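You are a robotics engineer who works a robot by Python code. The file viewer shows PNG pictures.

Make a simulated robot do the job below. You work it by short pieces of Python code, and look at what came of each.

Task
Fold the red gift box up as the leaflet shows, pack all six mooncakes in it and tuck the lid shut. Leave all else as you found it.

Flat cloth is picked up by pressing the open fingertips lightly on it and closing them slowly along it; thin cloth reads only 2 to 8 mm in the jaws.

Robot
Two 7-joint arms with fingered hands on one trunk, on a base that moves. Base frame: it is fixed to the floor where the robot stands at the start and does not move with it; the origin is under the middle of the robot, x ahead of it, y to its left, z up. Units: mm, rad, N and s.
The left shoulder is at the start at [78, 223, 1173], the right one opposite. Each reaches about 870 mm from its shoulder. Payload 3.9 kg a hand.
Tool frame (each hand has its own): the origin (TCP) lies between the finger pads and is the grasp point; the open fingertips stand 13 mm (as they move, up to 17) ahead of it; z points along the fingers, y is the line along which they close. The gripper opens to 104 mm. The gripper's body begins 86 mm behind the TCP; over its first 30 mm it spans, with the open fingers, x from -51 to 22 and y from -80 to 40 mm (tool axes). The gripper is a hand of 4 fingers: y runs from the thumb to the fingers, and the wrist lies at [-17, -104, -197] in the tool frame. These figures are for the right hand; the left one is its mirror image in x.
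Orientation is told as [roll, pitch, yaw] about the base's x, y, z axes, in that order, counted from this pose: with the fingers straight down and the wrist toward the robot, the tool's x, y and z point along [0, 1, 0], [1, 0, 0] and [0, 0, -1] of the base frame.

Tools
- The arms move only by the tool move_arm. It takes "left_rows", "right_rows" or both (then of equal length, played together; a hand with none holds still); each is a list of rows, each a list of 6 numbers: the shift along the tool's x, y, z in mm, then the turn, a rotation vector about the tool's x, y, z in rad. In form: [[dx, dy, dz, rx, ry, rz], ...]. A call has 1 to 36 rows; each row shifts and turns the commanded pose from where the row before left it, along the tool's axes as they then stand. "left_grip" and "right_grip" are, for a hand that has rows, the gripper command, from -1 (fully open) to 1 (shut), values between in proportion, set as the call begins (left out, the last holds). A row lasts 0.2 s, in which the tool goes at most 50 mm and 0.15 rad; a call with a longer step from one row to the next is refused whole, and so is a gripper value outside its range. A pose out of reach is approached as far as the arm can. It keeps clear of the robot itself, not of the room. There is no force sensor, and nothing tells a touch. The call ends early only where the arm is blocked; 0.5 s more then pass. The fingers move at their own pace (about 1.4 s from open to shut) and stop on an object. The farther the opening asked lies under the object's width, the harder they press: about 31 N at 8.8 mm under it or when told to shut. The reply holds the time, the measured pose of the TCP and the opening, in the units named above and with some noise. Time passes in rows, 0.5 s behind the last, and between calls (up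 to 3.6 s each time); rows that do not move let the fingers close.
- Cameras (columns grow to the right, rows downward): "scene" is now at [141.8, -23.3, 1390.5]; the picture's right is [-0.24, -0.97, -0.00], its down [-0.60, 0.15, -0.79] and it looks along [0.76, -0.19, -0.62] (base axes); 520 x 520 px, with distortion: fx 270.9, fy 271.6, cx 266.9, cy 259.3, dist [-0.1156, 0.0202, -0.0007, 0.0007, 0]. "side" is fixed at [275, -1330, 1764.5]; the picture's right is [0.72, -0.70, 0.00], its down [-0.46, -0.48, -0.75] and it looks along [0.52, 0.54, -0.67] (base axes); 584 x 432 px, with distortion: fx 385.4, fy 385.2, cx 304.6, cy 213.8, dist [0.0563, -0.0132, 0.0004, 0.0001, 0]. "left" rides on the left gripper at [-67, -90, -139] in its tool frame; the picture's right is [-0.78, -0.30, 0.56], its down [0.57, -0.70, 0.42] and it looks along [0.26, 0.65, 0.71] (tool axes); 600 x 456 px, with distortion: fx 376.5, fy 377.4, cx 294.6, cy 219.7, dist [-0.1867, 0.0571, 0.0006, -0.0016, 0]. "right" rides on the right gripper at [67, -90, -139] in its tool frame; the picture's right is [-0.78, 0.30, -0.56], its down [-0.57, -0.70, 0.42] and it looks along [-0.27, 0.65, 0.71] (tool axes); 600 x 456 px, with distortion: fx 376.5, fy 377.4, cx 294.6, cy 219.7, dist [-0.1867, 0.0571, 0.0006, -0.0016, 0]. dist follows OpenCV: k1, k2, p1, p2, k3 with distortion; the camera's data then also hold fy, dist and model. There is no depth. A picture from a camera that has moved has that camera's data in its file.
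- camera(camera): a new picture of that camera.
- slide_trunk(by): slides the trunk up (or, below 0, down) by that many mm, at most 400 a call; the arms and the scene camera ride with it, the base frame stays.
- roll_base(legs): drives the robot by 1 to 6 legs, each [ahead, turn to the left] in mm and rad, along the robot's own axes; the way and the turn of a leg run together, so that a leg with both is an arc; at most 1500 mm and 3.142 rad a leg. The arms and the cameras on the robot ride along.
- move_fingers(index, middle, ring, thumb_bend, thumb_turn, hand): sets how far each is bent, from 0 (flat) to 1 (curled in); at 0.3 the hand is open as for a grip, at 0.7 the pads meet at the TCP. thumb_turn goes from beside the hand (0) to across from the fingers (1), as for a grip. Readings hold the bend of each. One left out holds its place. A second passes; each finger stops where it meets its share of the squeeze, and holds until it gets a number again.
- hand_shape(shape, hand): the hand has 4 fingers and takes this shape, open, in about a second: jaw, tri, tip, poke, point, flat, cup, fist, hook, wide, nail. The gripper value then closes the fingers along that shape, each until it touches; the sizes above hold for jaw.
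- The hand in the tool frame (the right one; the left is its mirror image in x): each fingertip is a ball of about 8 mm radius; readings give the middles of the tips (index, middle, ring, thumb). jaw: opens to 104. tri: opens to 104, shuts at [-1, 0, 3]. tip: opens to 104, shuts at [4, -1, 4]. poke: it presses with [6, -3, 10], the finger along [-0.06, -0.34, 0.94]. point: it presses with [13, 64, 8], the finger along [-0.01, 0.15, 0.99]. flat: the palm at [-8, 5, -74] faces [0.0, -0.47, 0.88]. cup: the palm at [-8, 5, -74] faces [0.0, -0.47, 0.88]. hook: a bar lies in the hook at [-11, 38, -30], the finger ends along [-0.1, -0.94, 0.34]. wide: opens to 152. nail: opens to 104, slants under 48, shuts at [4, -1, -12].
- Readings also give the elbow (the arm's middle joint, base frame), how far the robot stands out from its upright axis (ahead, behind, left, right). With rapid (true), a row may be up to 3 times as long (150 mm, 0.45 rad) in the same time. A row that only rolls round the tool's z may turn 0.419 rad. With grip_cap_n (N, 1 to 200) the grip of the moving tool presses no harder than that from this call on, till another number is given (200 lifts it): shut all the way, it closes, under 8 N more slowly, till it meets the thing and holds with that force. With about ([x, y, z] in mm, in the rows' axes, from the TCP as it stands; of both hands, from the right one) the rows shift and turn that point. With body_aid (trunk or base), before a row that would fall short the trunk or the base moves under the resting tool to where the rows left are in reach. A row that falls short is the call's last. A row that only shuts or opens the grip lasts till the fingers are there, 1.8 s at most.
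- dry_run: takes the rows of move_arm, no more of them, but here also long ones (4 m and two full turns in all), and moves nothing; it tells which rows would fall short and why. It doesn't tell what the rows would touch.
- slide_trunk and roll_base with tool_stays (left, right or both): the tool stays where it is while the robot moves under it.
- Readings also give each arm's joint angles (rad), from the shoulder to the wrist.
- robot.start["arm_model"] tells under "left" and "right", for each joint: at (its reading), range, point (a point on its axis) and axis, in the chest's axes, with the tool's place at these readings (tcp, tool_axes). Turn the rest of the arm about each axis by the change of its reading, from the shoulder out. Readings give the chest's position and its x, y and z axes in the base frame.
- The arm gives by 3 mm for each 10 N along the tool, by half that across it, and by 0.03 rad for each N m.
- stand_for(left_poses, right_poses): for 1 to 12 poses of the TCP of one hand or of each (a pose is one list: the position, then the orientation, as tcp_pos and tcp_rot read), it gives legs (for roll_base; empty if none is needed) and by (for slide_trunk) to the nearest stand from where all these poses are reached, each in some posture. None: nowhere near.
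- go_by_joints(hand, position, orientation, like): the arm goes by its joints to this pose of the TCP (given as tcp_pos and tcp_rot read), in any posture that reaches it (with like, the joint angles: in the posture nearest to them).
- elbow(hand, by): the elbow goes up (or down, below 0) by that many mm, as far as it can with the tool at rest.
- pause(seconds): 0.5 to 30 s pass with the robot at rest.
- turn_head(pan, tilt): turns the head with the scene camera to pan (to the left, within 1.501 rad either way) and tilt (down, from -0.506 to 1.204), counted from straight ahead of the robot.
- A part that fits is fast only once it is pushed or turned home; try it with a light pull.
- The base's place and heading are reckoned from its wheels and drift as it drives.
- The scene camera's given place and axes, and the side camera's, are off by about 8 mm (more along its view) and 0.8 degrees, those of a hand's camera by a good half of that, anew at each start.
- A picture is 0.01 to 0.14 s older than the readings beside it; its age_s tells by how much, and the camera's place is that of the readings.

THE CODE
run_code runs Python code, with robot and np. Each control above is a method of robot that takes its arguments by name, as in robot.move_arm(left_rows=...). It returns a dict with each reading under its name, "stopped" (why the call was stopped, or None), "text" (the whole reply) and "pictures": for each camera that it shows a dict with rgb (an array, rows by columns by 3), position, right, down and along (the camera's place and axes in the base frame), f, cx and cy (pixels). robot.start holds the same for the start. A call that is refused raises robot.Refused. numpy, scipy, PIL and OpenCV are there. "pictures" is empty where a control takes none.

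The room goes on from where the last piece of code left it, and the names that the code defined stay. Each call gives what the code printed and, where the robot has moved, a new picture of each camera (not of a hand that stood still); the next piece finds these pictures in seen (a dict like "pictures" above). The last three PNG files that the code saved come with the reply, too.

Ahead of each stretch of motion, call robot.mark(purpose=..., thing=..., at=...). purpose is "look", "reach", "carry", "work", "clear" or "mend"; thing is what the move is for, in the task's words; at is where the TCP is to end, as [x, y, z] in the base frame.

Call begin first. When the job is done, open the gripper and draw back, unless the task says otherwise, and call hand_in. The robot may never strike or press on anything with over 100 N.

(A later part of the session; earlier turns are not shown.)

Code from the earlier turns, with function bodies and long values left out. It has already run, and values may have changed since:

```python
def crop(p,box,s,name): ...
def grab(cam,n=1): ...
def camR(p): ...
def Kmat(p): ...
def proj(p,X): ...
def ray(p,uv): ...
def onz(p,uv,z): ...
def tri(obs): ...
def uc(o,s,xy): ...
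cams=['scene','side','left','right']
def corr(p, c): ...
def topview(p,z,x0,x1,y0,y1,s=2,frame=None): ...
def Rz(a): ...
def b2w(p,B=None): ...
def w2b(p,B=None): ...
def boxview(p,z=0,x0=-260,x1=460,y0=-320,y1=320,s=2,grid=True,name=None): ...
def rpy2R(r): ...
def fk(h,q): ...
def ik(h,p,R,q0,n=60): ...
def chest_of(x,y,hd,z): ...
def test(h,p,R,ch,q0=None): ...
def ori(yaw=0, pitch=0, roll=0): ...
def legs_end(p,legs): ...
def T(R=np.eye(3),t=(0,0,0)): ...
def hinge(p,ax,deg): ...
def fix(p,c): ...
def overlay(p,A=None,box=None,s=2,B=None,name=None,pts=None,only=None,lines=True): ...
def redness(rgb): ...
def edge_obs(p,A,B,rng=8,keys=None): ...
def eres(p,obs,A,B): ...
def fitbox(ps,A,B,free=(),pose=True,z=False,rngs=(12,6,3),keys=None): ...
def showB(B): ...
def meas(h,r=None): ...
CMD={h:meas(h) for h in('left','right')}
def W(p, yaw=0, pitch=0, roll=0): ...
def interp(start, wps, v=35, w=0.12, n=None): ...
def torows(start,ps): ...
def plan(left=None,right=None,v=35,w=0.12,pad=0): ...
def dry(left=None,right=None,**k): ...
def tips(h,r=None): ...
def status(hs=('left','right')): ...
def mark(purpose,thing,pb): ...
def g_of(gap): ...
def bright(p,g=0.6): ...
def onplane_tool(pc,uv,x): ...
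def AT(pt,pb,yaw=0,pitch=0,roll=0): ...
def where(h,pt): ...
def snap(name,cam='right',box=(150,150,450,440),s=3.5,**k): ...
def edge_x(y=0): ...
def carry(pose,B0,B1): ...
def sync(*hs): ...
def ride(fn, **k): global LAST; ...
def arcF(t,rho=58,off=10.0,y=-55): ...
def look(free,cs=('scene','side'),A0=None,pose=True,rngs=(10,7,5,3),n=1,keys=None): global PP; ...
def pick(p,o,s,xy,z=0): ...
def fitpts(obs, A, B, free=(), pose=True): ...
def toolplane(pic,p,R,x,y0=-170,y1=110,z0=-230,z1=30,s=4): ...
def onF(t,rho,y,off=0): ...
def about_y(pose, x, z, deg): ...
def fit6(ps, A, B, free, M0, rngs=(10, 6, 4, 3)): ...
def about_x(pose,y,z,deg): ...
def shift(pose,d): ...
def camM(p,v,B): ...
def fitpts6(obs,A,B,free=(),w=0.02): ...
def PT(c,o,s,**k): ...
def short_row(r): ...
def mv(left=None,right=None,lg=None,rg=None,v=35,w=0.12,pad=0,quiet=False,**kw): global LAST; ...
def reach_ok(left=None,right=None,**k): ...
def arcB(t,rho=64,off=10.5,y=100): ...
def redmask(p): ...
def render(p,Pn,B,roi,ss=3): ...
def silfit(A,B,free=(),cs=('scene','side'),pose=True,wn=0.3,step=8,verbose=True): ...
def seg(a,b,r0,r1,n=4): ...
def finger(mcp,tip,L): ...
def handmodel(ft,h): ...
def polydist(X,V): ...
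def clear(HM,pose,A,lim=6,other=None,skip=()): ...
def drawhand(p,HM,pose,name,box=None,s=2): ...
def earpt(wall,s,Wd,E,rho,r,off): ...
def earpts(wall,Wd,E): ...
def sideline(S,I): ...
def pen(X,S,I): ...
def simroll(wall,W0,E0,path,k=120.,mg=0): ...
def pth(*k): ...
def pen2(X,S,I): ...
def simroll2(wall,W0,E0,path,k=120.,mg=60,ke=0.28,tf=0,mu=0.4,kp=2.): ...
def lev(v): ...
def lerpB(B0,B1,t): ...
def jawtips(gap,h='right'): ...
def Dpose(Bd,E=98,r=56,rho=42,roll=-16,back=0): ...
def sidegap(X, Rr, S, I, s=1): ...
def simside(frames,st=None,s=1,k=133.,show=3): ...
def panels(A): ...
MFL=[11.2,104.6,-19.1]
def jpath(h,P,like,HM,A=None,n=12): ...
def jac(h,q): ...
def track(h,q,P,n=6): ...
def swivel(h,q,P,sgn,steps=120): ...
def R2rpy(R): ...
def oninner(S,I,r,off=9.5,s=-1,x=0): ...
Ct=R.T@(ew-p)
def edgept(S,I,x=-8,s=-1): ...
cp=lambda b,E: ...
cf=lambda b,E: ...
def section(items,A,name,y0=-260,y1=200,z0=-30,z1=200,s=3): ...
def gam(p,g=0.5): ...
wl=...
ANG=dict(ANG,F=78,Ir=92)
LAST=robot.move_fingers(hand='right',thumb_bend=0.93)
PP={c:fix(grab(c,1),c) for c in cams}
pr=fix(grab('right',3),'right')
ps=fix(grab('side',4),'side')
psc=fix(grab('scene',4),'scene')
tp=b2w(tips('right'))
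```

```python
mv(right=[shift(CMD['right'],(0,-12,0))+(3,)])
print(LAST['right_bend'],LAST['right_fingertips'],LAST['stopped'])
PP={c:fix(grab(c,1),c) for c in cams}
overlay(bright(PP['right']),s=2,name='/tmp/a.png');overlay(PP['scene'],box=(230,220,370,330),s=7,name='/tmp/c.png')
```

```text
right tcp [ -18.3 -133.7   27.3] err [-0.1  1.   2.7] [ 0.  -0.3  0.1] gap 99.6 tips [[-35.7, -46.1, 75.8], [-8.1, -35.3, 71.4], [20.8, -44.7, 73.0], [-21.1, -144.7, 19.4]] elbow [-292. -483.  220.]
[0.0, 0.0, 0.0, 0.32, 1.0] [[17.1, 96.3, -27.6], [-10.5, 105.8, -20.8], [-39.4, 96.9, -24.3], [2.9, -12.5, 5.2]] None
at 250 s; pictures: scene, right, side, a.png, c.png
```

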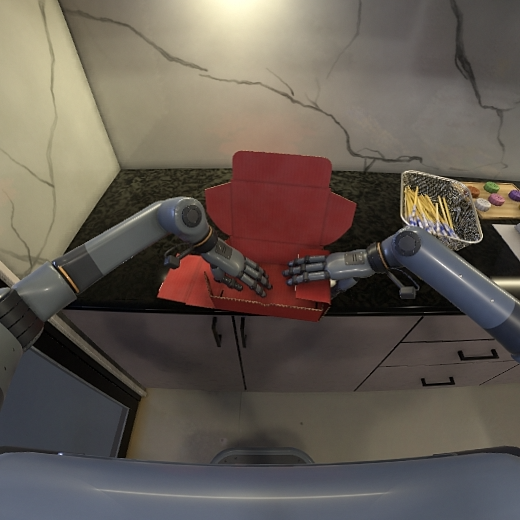

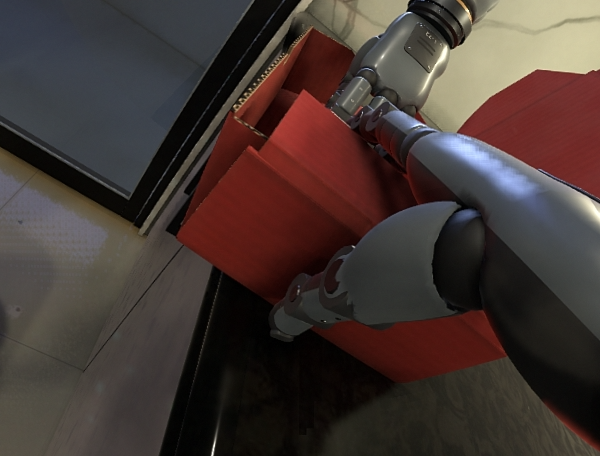

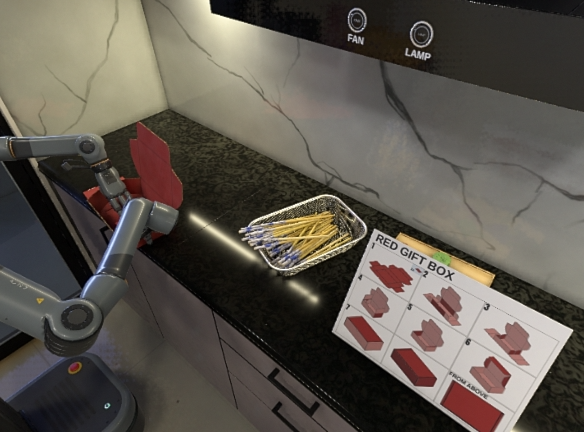

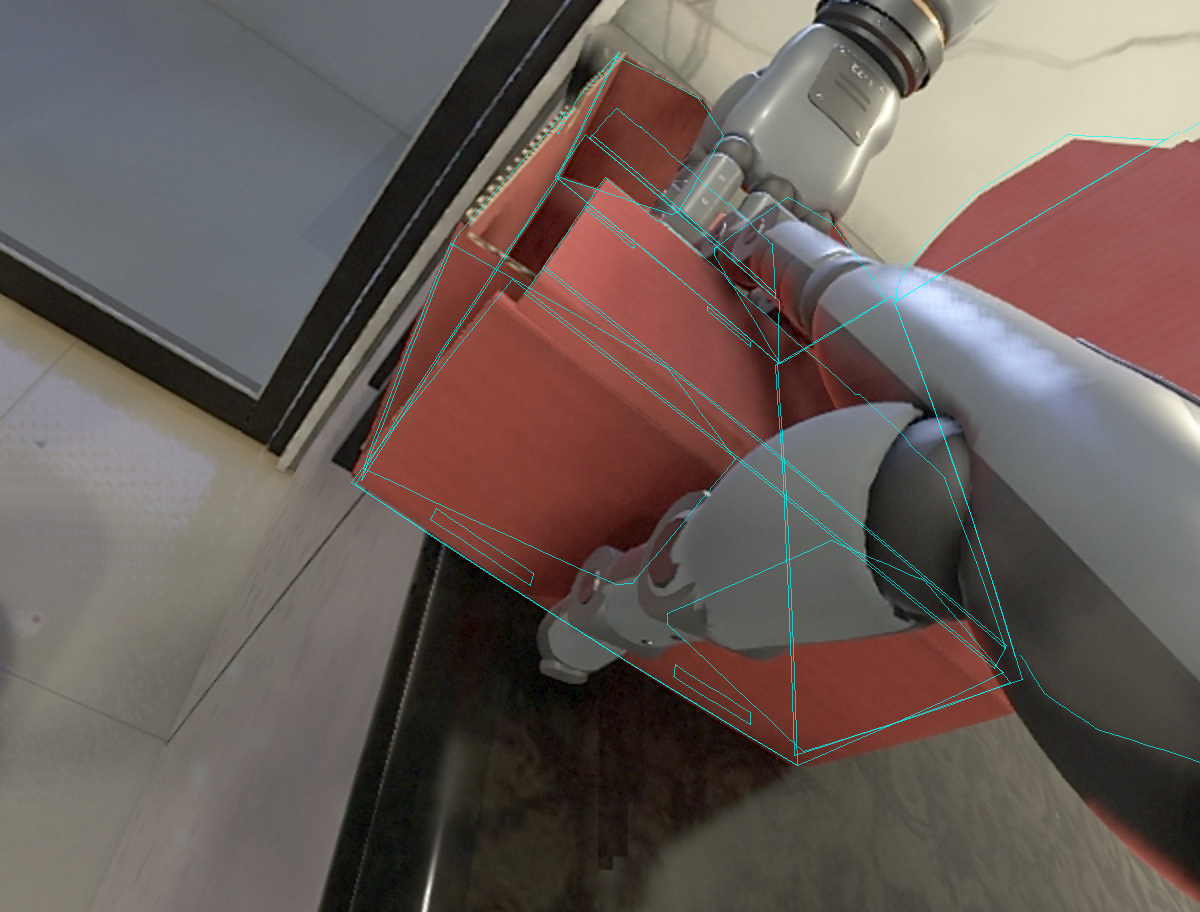

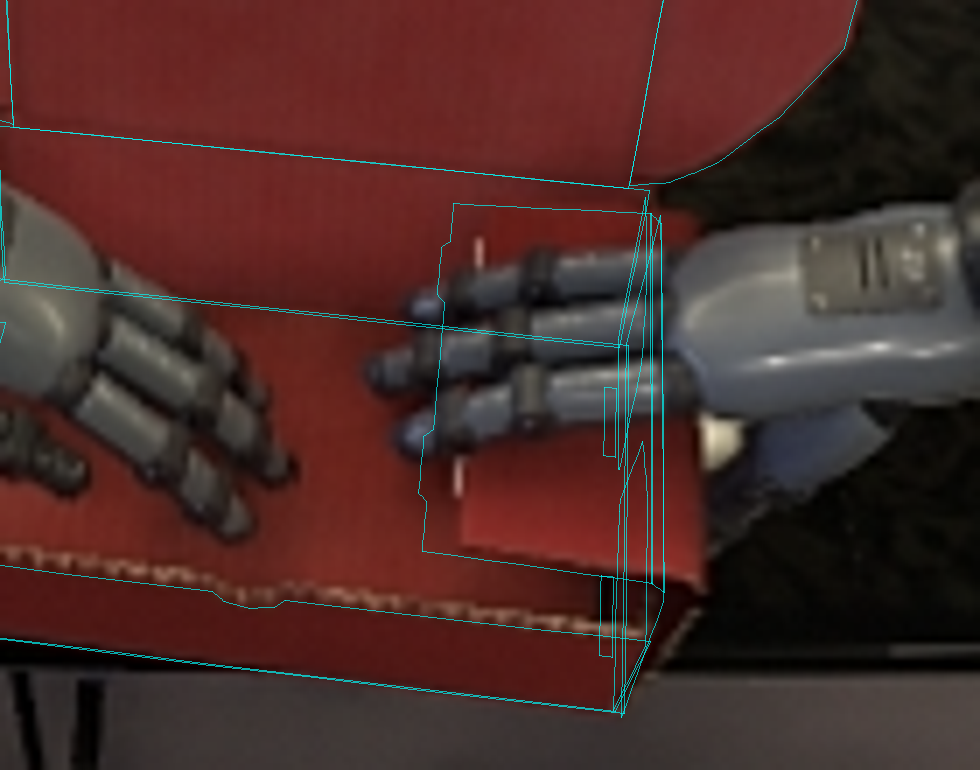

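```python
LAST=robot.pause(seconds=1.0)
status(['right']); print(LAST['right_bend'],LAST['right_fingertips'])
print(robot.start['text'][-2500:] if 'text' in robot.start else robot.start.keys())
```

```text
right tcp [ -19.2 -133.9   25.6] err [-1.   0.8  1. ] [ 0.  -0.2  0.1] gap 99.9 tips [[-36.6, -46.3, 74.1], [-8.5, -36.2, 68.5], [19.4, -44.6, 71.9], [-22.0, -144.9, 17.7]] elbow [-292. -483.  220.]
[0.0, 0.01, 0.0, 0.32, 1.0] [[17.1, 96.3, -27.6], [-11.0, 104.8, -19.8], [-38.8, 97.3, -24.9], [2.9, -12.5, 5.2]]
clock: 0.0
left_tcp_pos: [488.9, 45.6, 1002.5]
left_tcp_rot: [0.003, 0.0, 0.0]
left_finger_gap: 103.5
left_shape: jaw
left_bend: [0.3, 0.3, 0.3, 0.3, 0.98]
left_fingertips: [[-11.8, 58.5, 2.7], [10.5, 59.9, 4.2], [35.1, 60.1, -0.2], [-0.6, -60.2, 1.4]]
left_joint angles: [0.417, -0.133, -0.515, 2.149, -0.311, -2.004, 0.464]
left_elbow: [206.6, 163.2, 921.7]
right_tcp_pos: [453.1, -402.2, 978.2]
right_tcp_rot: [0.0, 0.0, 0.001]
right_finger_gap: 103.7
right_shape: jaw
right_bend: [0.3, 0.3, 0.3, 0.3, 0.98]
right_fingertips: [[11.8, 59.2, 3.5], [-10.7, 60.1, 4.2], [-34.9, 58.9, 0.2], [-0.7, -59.9, 0.9]]
right_joint angles: [-0.616, 1.388, 0.543, 2.349, 1.126, -1.052, 0.588]
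right_elbow: [10.4, -506.0, 1143.6]
trunk travel left (down, up): [-624.0, 316.0]
robot x, y, heading: [-2.6, -0.3, 0.0]
stands out: [566.0, 235.0, 291.0, 576.0]
chest position: [-0.7, 0.1, 1170.8]
chest axes: [[1.0, 0.0, -0.0001], [0.0, 1.0, 0.0002], [0.0001, -0.0002, 1.0]]
head pan, tilt: [-0.246, 0.663]
at 251 s; pictures: scene, side
```

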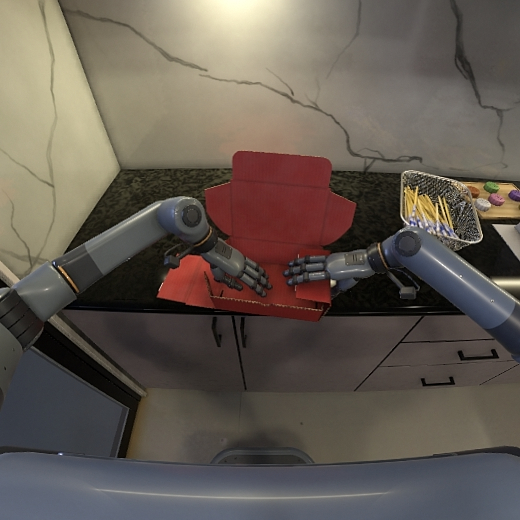

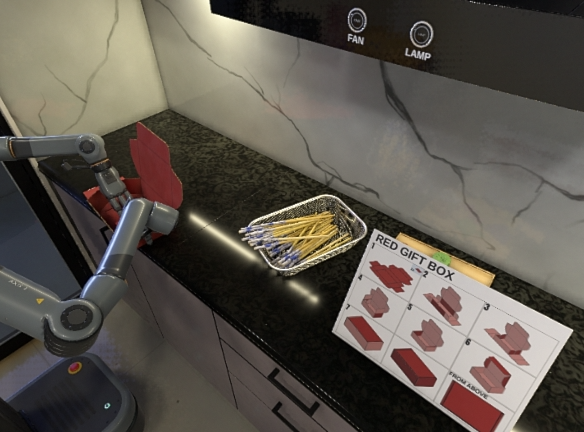

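```python
PP={c:fix(grab(c,2),c) for c in cams}
overlay(bright(PP['right']),dict(ANG,Sr=77,Ir=102),s=2,name='/tmp/a.png',only=['Sr','Rr','Ir','EFr','F'])
overlay(bright(PP['left'],0.5),dict(ANG,Sr=77,Ir=102),box=(0,0,300,160),s=4,name='/tmp/b.png',only=['Sr','Rr','Ir','EFr','EBr'])
HR=handmodel(LAST['right_fingertips'],'right'); HL=handmodel(LAST['left_fingertips'],'left')
c0=w2b(CMD['right'][0]+CMD['right'][1]@Ct); print(c0,edgept(77,102))
dl=c0-edgept(77,102)
MR=np.array([-10.5,105.8,-20.8])
st=[(84,102,8),(88,108,0),(89,116,-6),(89,124,-12)]
wr=[AT(Ct,edgept(S,I)+dl,90,p) for S,I,p in st]
for q,(S,I,p) in zip(wr,st): print(w2b(q[0]).round(),clear(HR,q,dict(ANG,Sr=S,Ir=I),lim=8,other=(HL,meas('left'))))
st2=[(89,124,-12,58),(89,140,-24,57),(89,156,-37,56),(90,170,-47,55),(90,180,-53,55)]
wr2=[AT(MR,oninner(S,I,r,9.5,-1,-7),90,p) for S,I,p,r in st2]
for q,(S,I,p,r) in zip(wr2,st2): print(w2b(q[0]).round(),clear(HR,q,dict(ANG,Sr=S,Ir=I,B=88,F=88),lim=8,other=(HL,meas('left'))))
print(reach_ok(right=wr+wr2))
section([(HR,wr[-1],'blue'),(HR,wr2[0],'green'),(HR,wr2[-1],'orange'),(HL,meas('left'),'purple')],dict(ANG,Sr=89,Ir=124),'/tmp/c.png')
```

```text
[ -9.2 -67.3  69.8] [ -8.  -66.3  76.8]
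[ -18. -129.   23.] ring/Ir 2, ringtip/Ir 2, index/Ir 4, indextip/Ir 4, middle/Ir 4, thumbtip/Sr 7
[ -18. -131.   21.] ring/Ir 2, ringtip/Ir 3, middle/Ir 4, index/Ir 4, indextip/Ir 4
[ -18. -136.   18.] ring/Ir 2, ringtip/Ir 3, middle/Ir 5, index/Ir 5, indextip/Ir 5
[ -18. -142.   18.] ring/Ir 3, ringtip/Ir 4, middle/Ir 5, index/Ir 6, indextip/Ir 6, middletip/floor 6
[ -18. -173.   53.] middletip/Ir -0, ringtip/Ir 2, indextip/Ir 4
[ -18. -180.   62.] middletip/Ir -0, ringtip/Ir 1, indextip/Ir 3
[ -17. -183.   74.] middletip/Ir -0, ringtip/Ir 1, indextip/Ir 3, ring/Ir 8
[ -18. -186.   83.] middletip/Ir -0, ringtip/Ir -0, indextip/Ir 2, ring/Ir 6, middle/Ir 7
[ -18. -188.   89.] ringtip/Ir -1, middletip/Ir -0, ringtip/EBr -0, middletip/EFr 0, indextip/Ir 1, indextip/EFr 2, ring/Ir 4, ringtip/Sr 4, middletip/Sr 5, ring/EBr 5, middletip/EBr 6, indextip/Sr 6, middle/Rr 6, middle/Ir 6, ring/Rr 6, middle/EFr 7
True
at 251 s; pictures: scene, side, a.png, b.png, c.png
```

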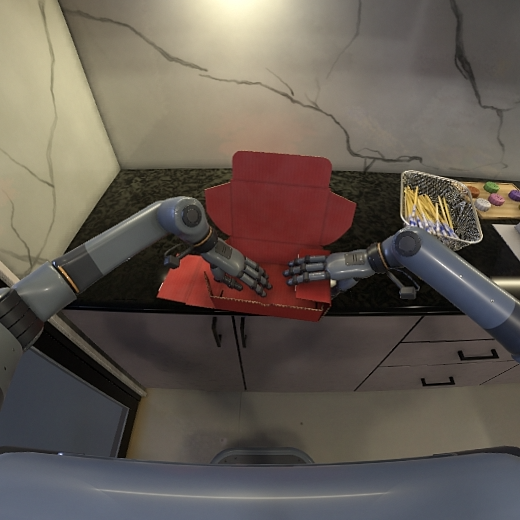

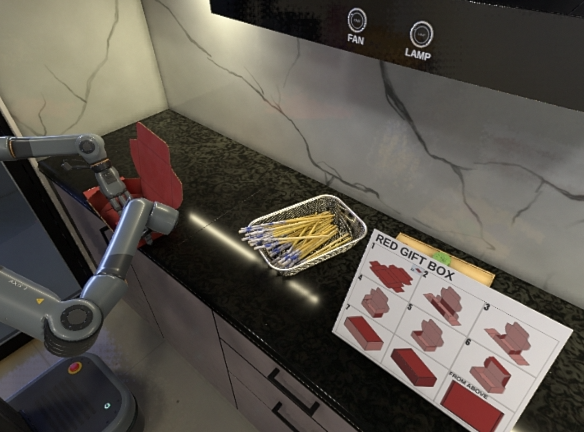

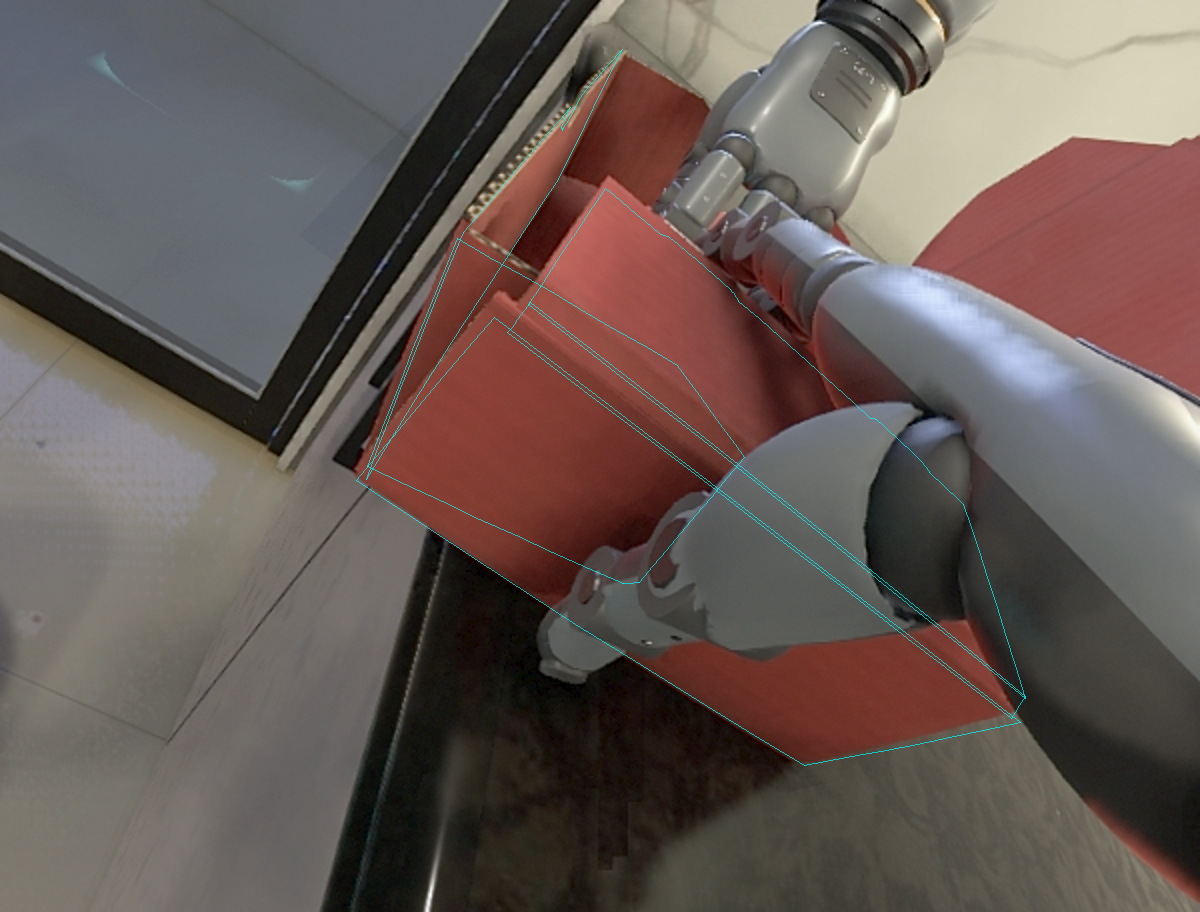

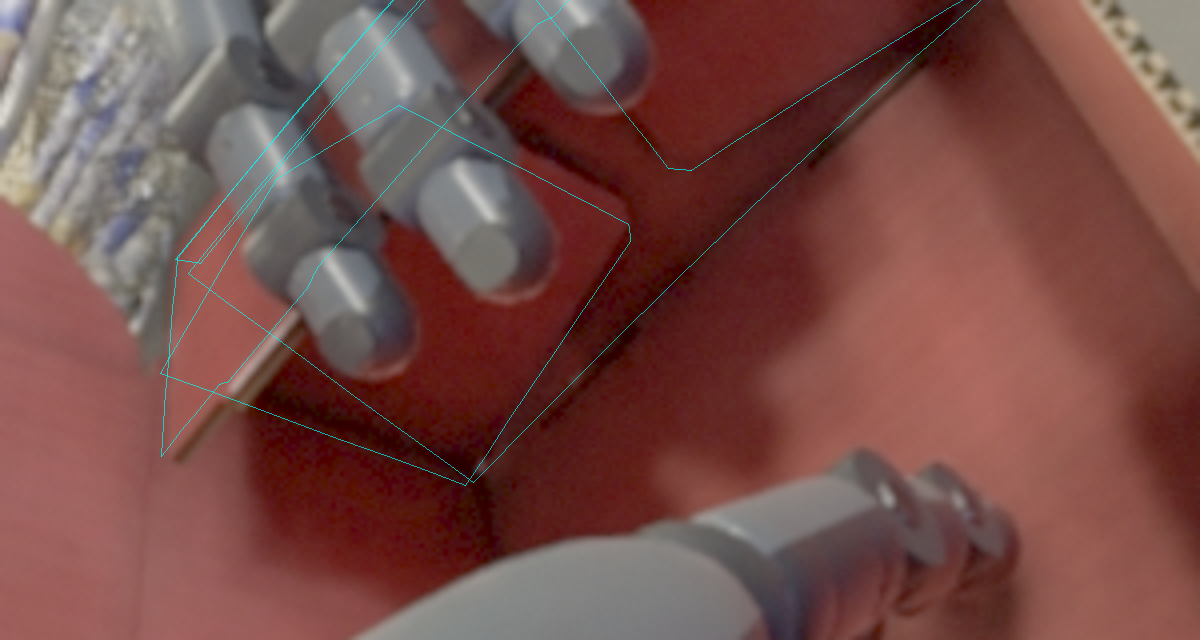

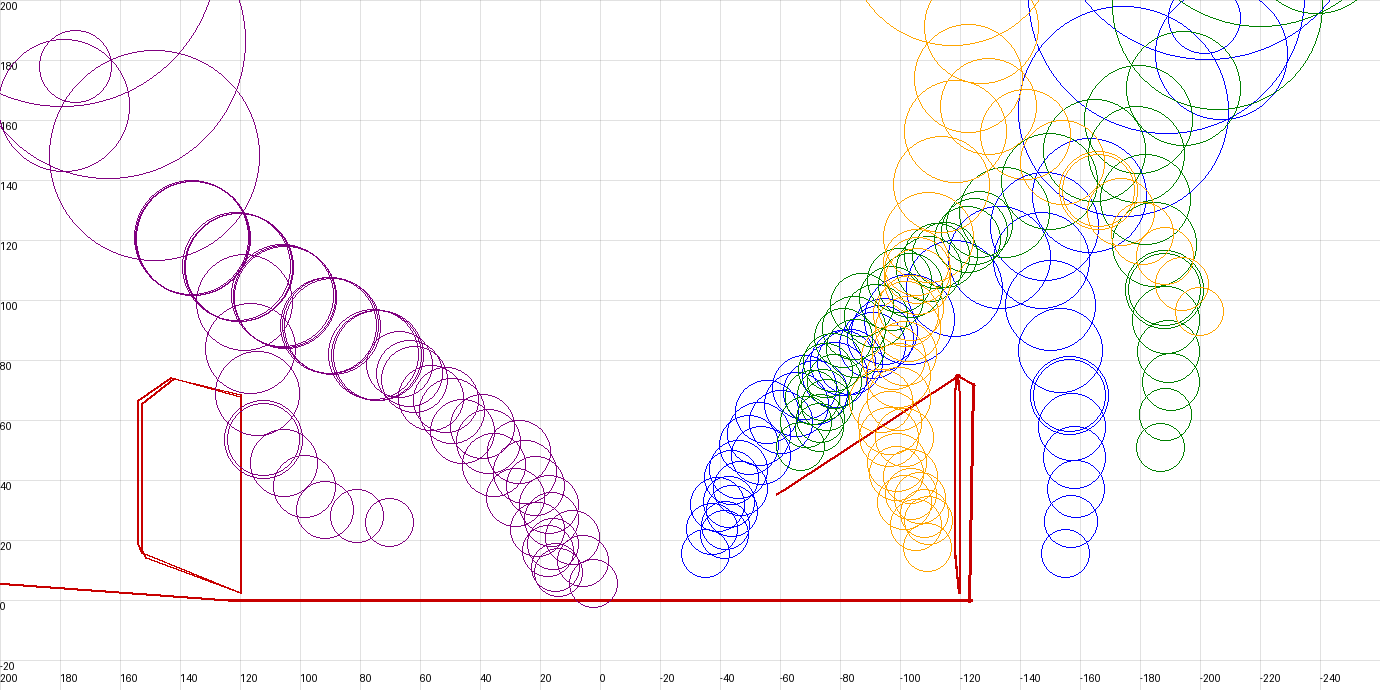

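```python
dl=c0-edgept(79,100); print(dl)
st=[(85,101,8),(88,108,0),(89,116,-6),(89,124,-12)]
wr=[AT(Ct,edgept(S,I)+dl,90,p)+(6,) for S,I,p in st]
mark('work','right inner wall of the gift box',w2b(wr[-1][0]))
mv(right=wr,w=0.07); status(['left'])
print(LAST['right_bend'],LAST['right_fingertips'])
ANG=dict(ANG,Sr=89,Ir=124)
PP={c:fix(grab(c,1),c) for c in cams}
overlay(bright(PP['right']),s=2,name='/tmp/a.png',only=['Sr','Rr','Ir','EFr','F'])
overlay(bright(PP['left'],0.5),box=(0,0,300,160),s=4,name='/tmp/b.png',only=['Sr','Rr','Ir','EFr','EBr'])
overlay(PP['scene'],box=(140,130,400,340),s=4,name='/tmp/c.png')
```

```text
[-1.2 -3.6 -7.5]
right tcp [ -17.8 -144.    20.4] err [0.4 0.5 3. ] [ 0.4 -0.3 -0.1] gap 99.9 tips [[-34.8, -44.1, 27.9], [-5.7, -40.8, 16.8], [21.2, -43.7, 25.4], [-20.7, -157.3, 17.8]] elbow [-242. -466.  240.]
left tcp [-19.5 110.    4.1] err [ 0.4 -3.8  5. ] [-2.  -0.5  0.1] gap 44.3 tips [[-31.9, 15.2, 10.0], [-4.1, 3.5, 5.8], [22.0, 14.0, 8.2], [-30.9, 70.4, 25.5]] elbow [-293.  369.  230.]
[0.0, 0.03, 0.0, 0.32, 1.0] [[17.1, 96.3, -27.6], [-11.9, 101.8, -17.2], [-38.8, 97.3, -24.9], [2.9, -12.5, 5.2]]
at 254 s; pictures: scene, right, side, a.png, b.png, c.png
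```

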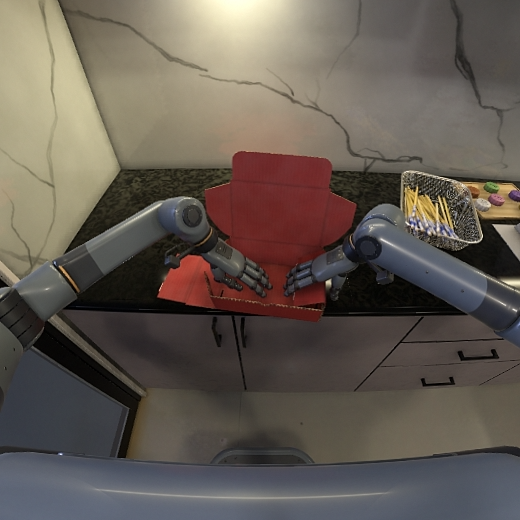

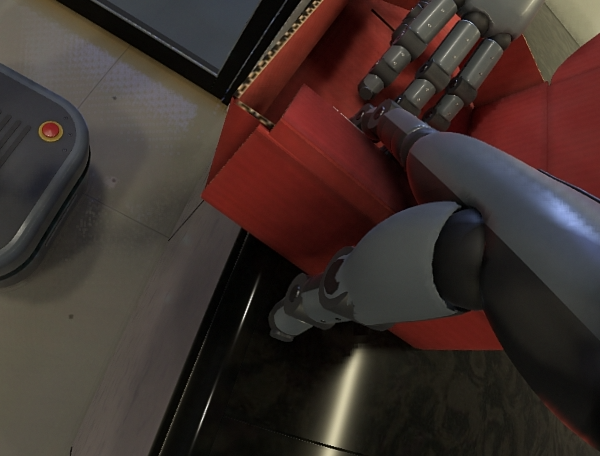

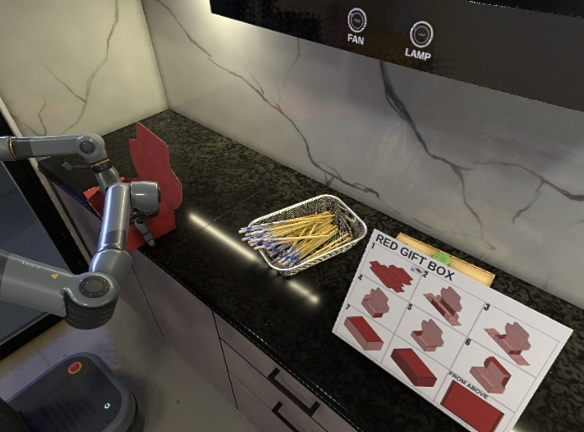

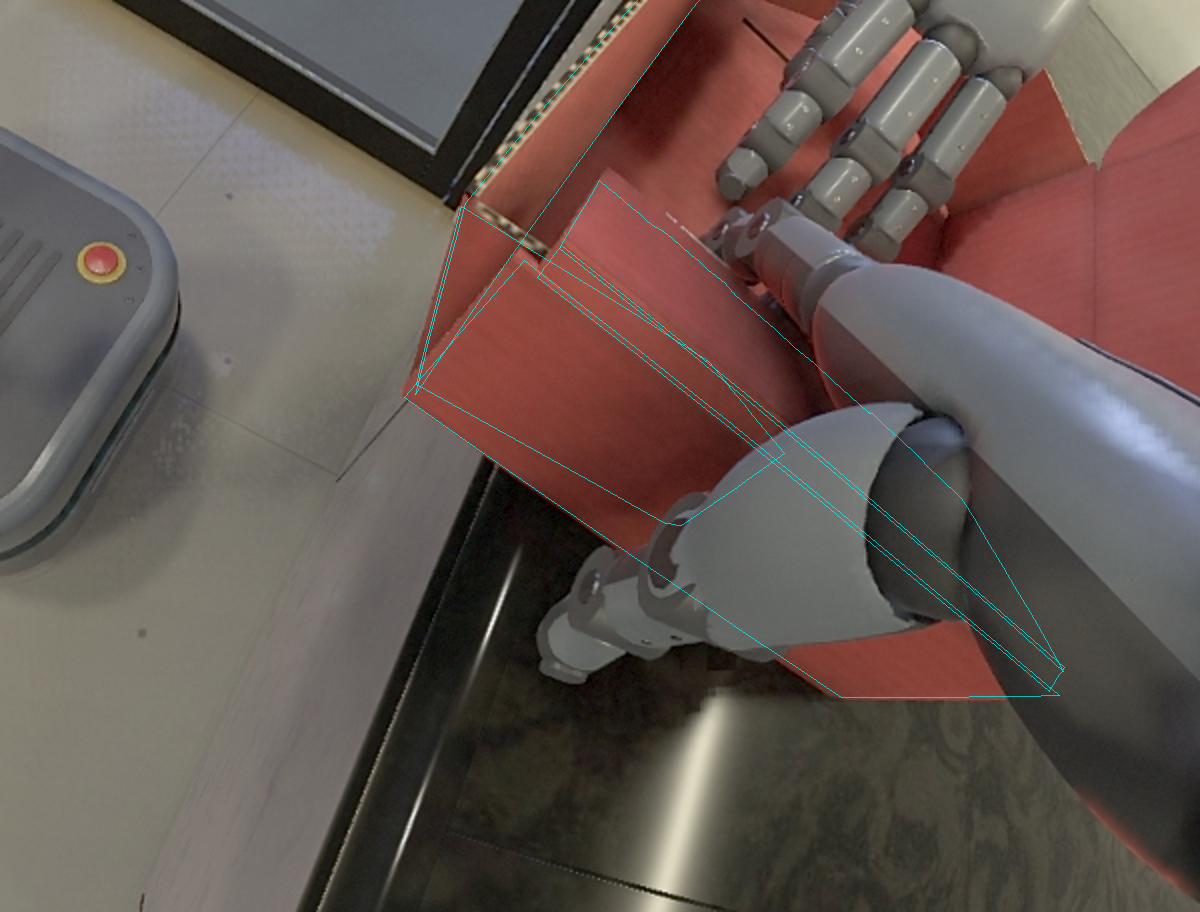

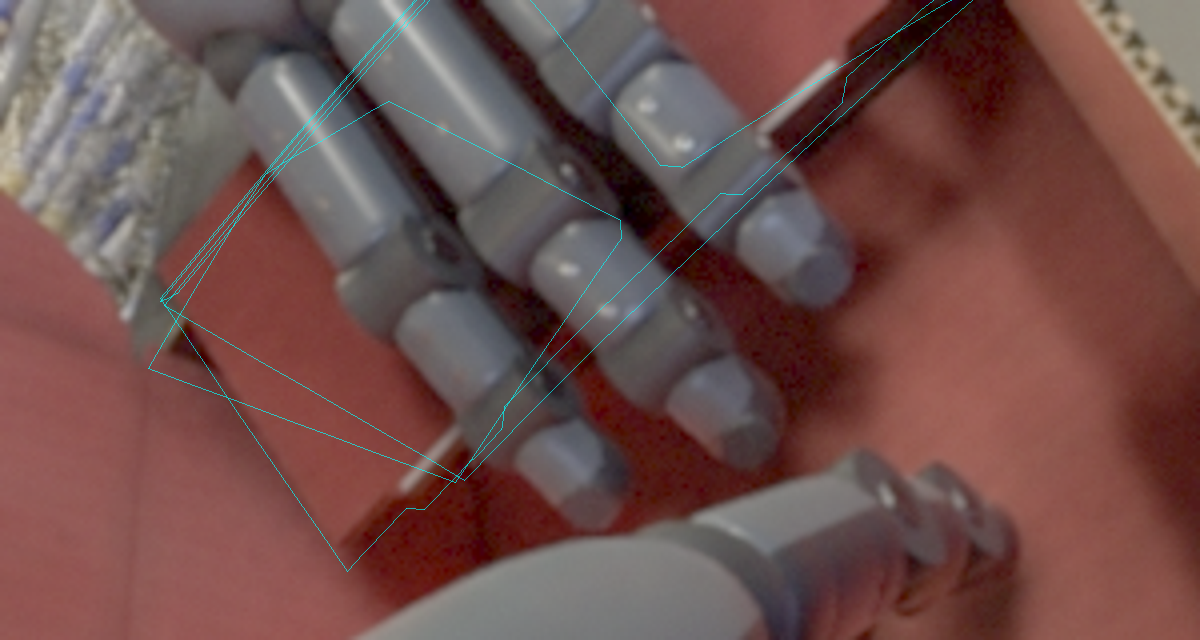

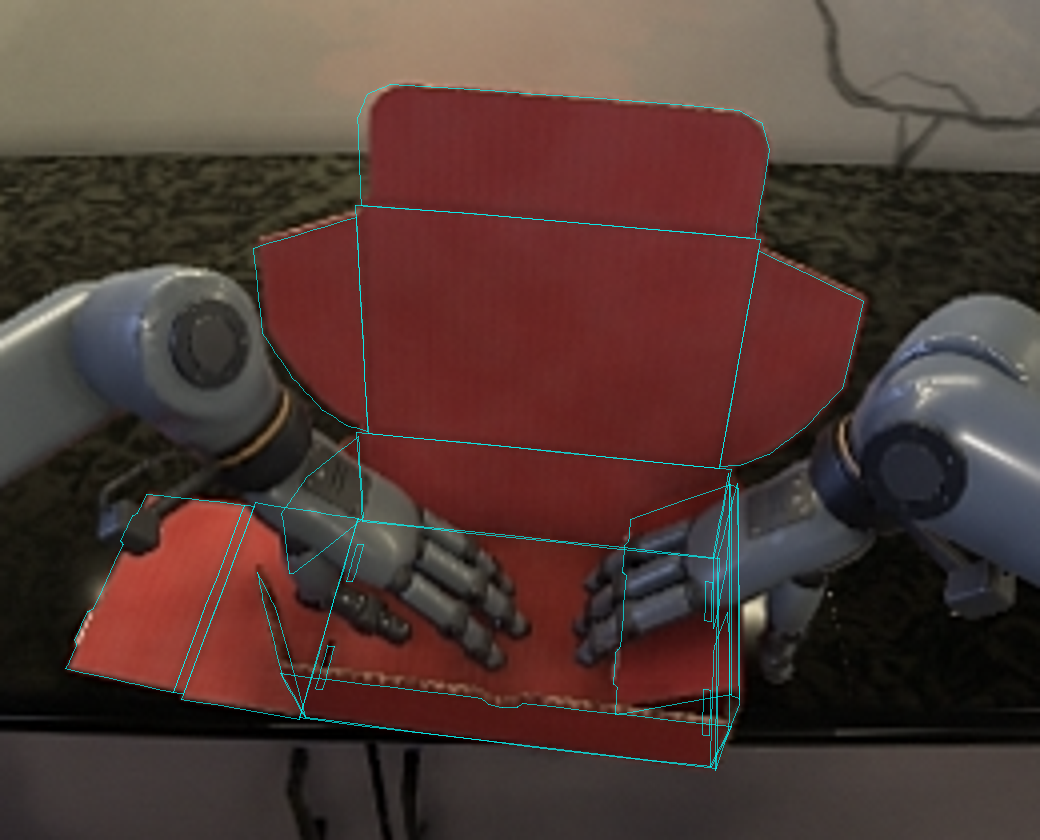

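```python
q=AT(MR,oninner(89,125,57,9.5,-1,-7),90,-14)
mv(right=[q+(6,)],w=0.07); status(['left'])
print(LAST['right_bend'],LAST['right_fingertips'])
PP={c:fix(grab(c,1),c) for c in cams}
overlay(bright(PP['right']),s=2,name='/tmp/a.png',only=['Sr','Rr','Ir','EFr','F'])
overlay(bright(PP['left'],0.5),box=(0,0,300,160),s=4,name='/tmp/b.png',only=['Sr','Rr','Ir'])
overlay(PP['scene'],box=(140,130,400,340),s=4,name='/tmp/c.png')
```

```text
right tcp [ -16.3 -175.8   57.9] err [ 1.2 -1.2  1.1] [ 0.2 -0.2  0.2] gap 98.3 tips [[-33.2, -77.5, 60.8], [-6.0, -67.1, 54.2], [22.2, -75.2, 59.1], [-19.2, -189.1, 55.8]] elbow [-248. -484.  263.]
left tcp [-18.  108.6   5.7] err [ 2.  -5.3  6.6] [-2.3 -0.5  0. ] gap 44.3 tips [[-30.5, 13.8, 12.2], [-3.1, 2.2, 6.5], [23.4, 12.5, 10.4], [-29.5, 69.0, 27.3]] elbow [-293.  369.  230.]
[0.01, 0.0, 0.0, 0.32, 1.0] [[16.6, 94.8, -26.2], [-10.6, 106.4, -22.2], [-38.8, 97.3, -24.9], [2.9, -12.5, 5.2]]
at 256 s; pictures: scene, right, side, a.png, b.png, c.png
```

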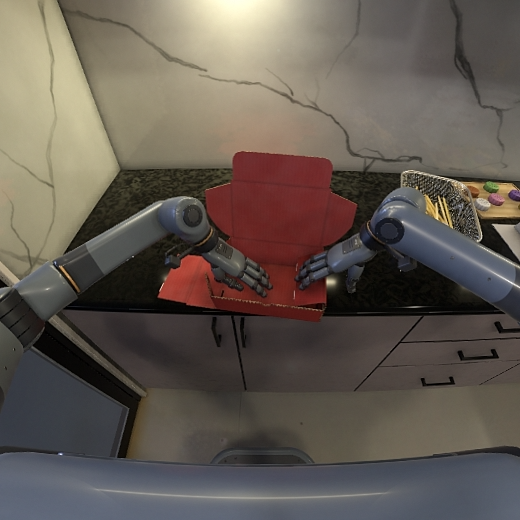

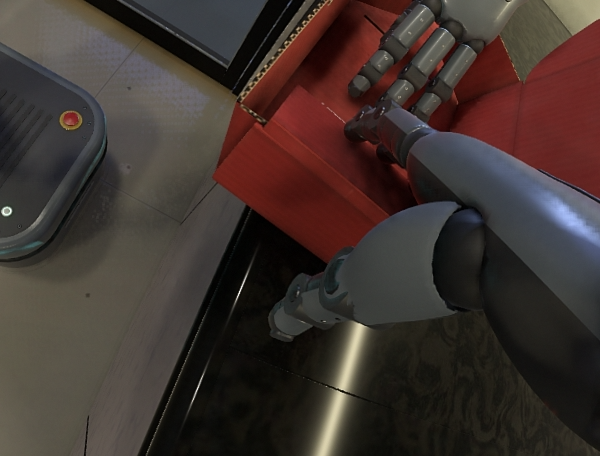

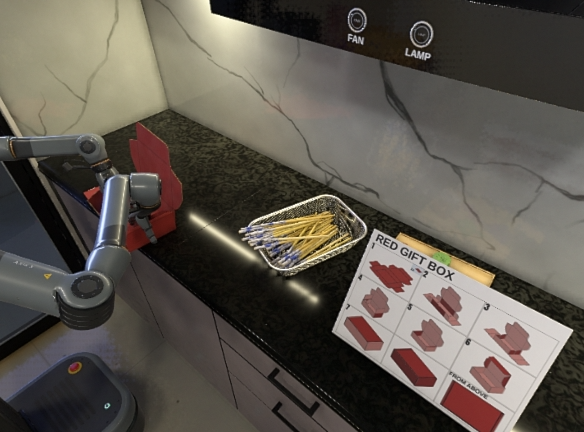

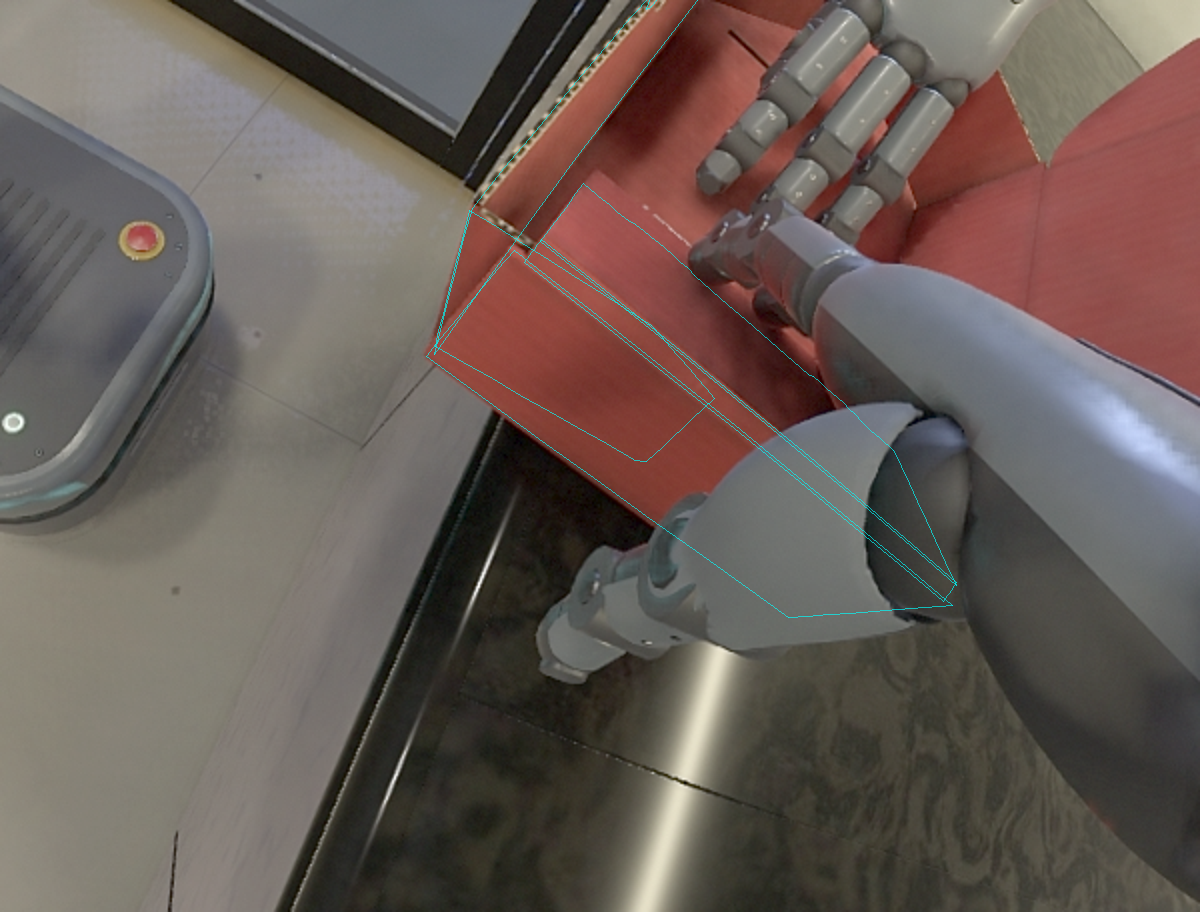

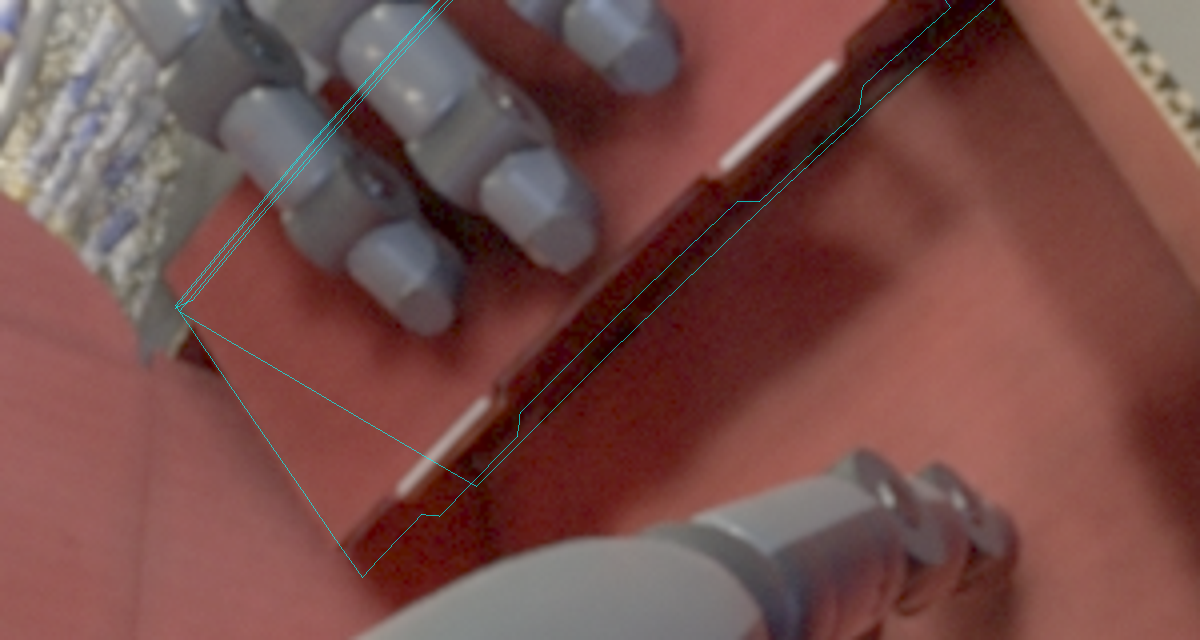

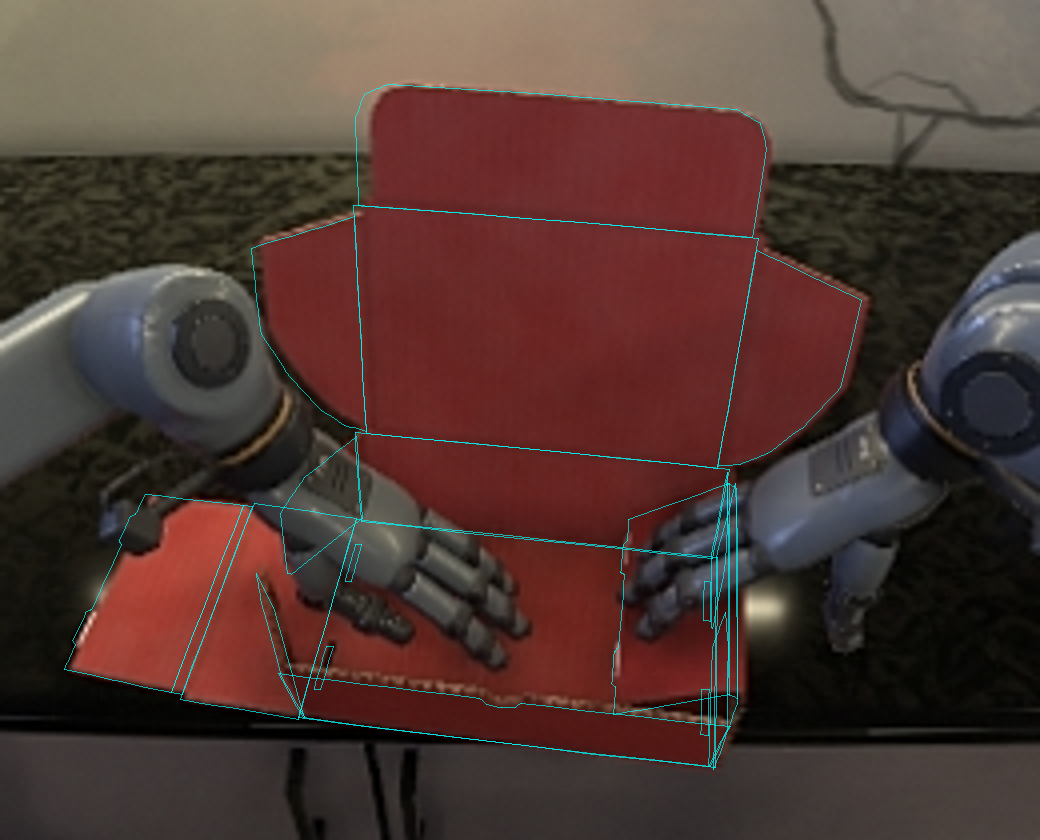

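```python
st2=[(89,140,-25,57),(89,155,-37,56),(90,168,-46,55),(90,179,-52,54.5)]
wr2=[AT(MR,oninner(S,I,r,9.5,-1,-7),90,p)+(7 if I<170 else 4,) for S,I,p,r in st2]
if reach_ok(right=wr2,w=0.08):
    mark('work','right inner wall of the gift box',w2b(wr2[-1][0]))
    mv(right=wr2,w=0.08); status(['left'])
print(LAST['right_bend'],LAST['right_fingertips']); print(LAST['text'][-300:])
ANG=dict(ANG,Sr=90,Ir=176)
PP={c:fix(grab(c,1),c) for c in cams}
overlay(bright(PP['right']),s=2,name='/tmp/a.png',only=['Sr','Rr','Ir','EFr','F'])
overlay(bright(PP['left'],0.5),box=(0,0,300,160),s=4,name='/tmp/b.png',only=['Sr','Rr','Ir'])
overlay(PP['scene'],box=(140,130,400,340),s=4,name='/tmp/c.png')
```

```text
right tcp [ -15.6 -179.9   97.6] err [1.9 8.4 9.1] [ 4.8 -1.1  0.8] gap 112.7 tips [[-34.0, -78.6, 48.6], [-5.5, -67.4, 39.4], [23.0, -78.3, 48.4], [-18.5, -192.3, 103.2]] elbow [-173. -414.  298.]
left tcp [-18.9 108.8   4.9] err [ 1.  -5.1  5.8] [-2.  -0.7  0.3] gap 44.3 tips [[-30.9, 13.9, 10.8], [-2.9, 2.1, 6.4], [23.0, 12.9, 9.1], [-30.2, 69.0, 26.2]] elbow [-293.  369.  230.]
[0.0, 0.0, 0.0, 0.0, 1.0] [[17.9, 104.7, -41.4], [-10.5, 119.2, -42.7], [-39.1, 105.4, -40.2], [2.9, -12.5, 5.2]]
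142, -2.793]
trunk travel left (down, up): [-674.0, 266.0]
robot x, y, heading: [30.8, -269.5, 0.12]
stands out: [620.0, 243.0, 462.0, 475.0]
chest position: [26.9, -269.6, 1222.2]
chest axes: [[0.993, 0.1182, 0.0029], [-0.1182, 0.993, -0.0009], [-0.003, 0.0005, 1.0]]
head pan, tilt: [-0.002, 0.852]
at 258 s; pictures: scene, right, side, a.png, b.png, c.png
```

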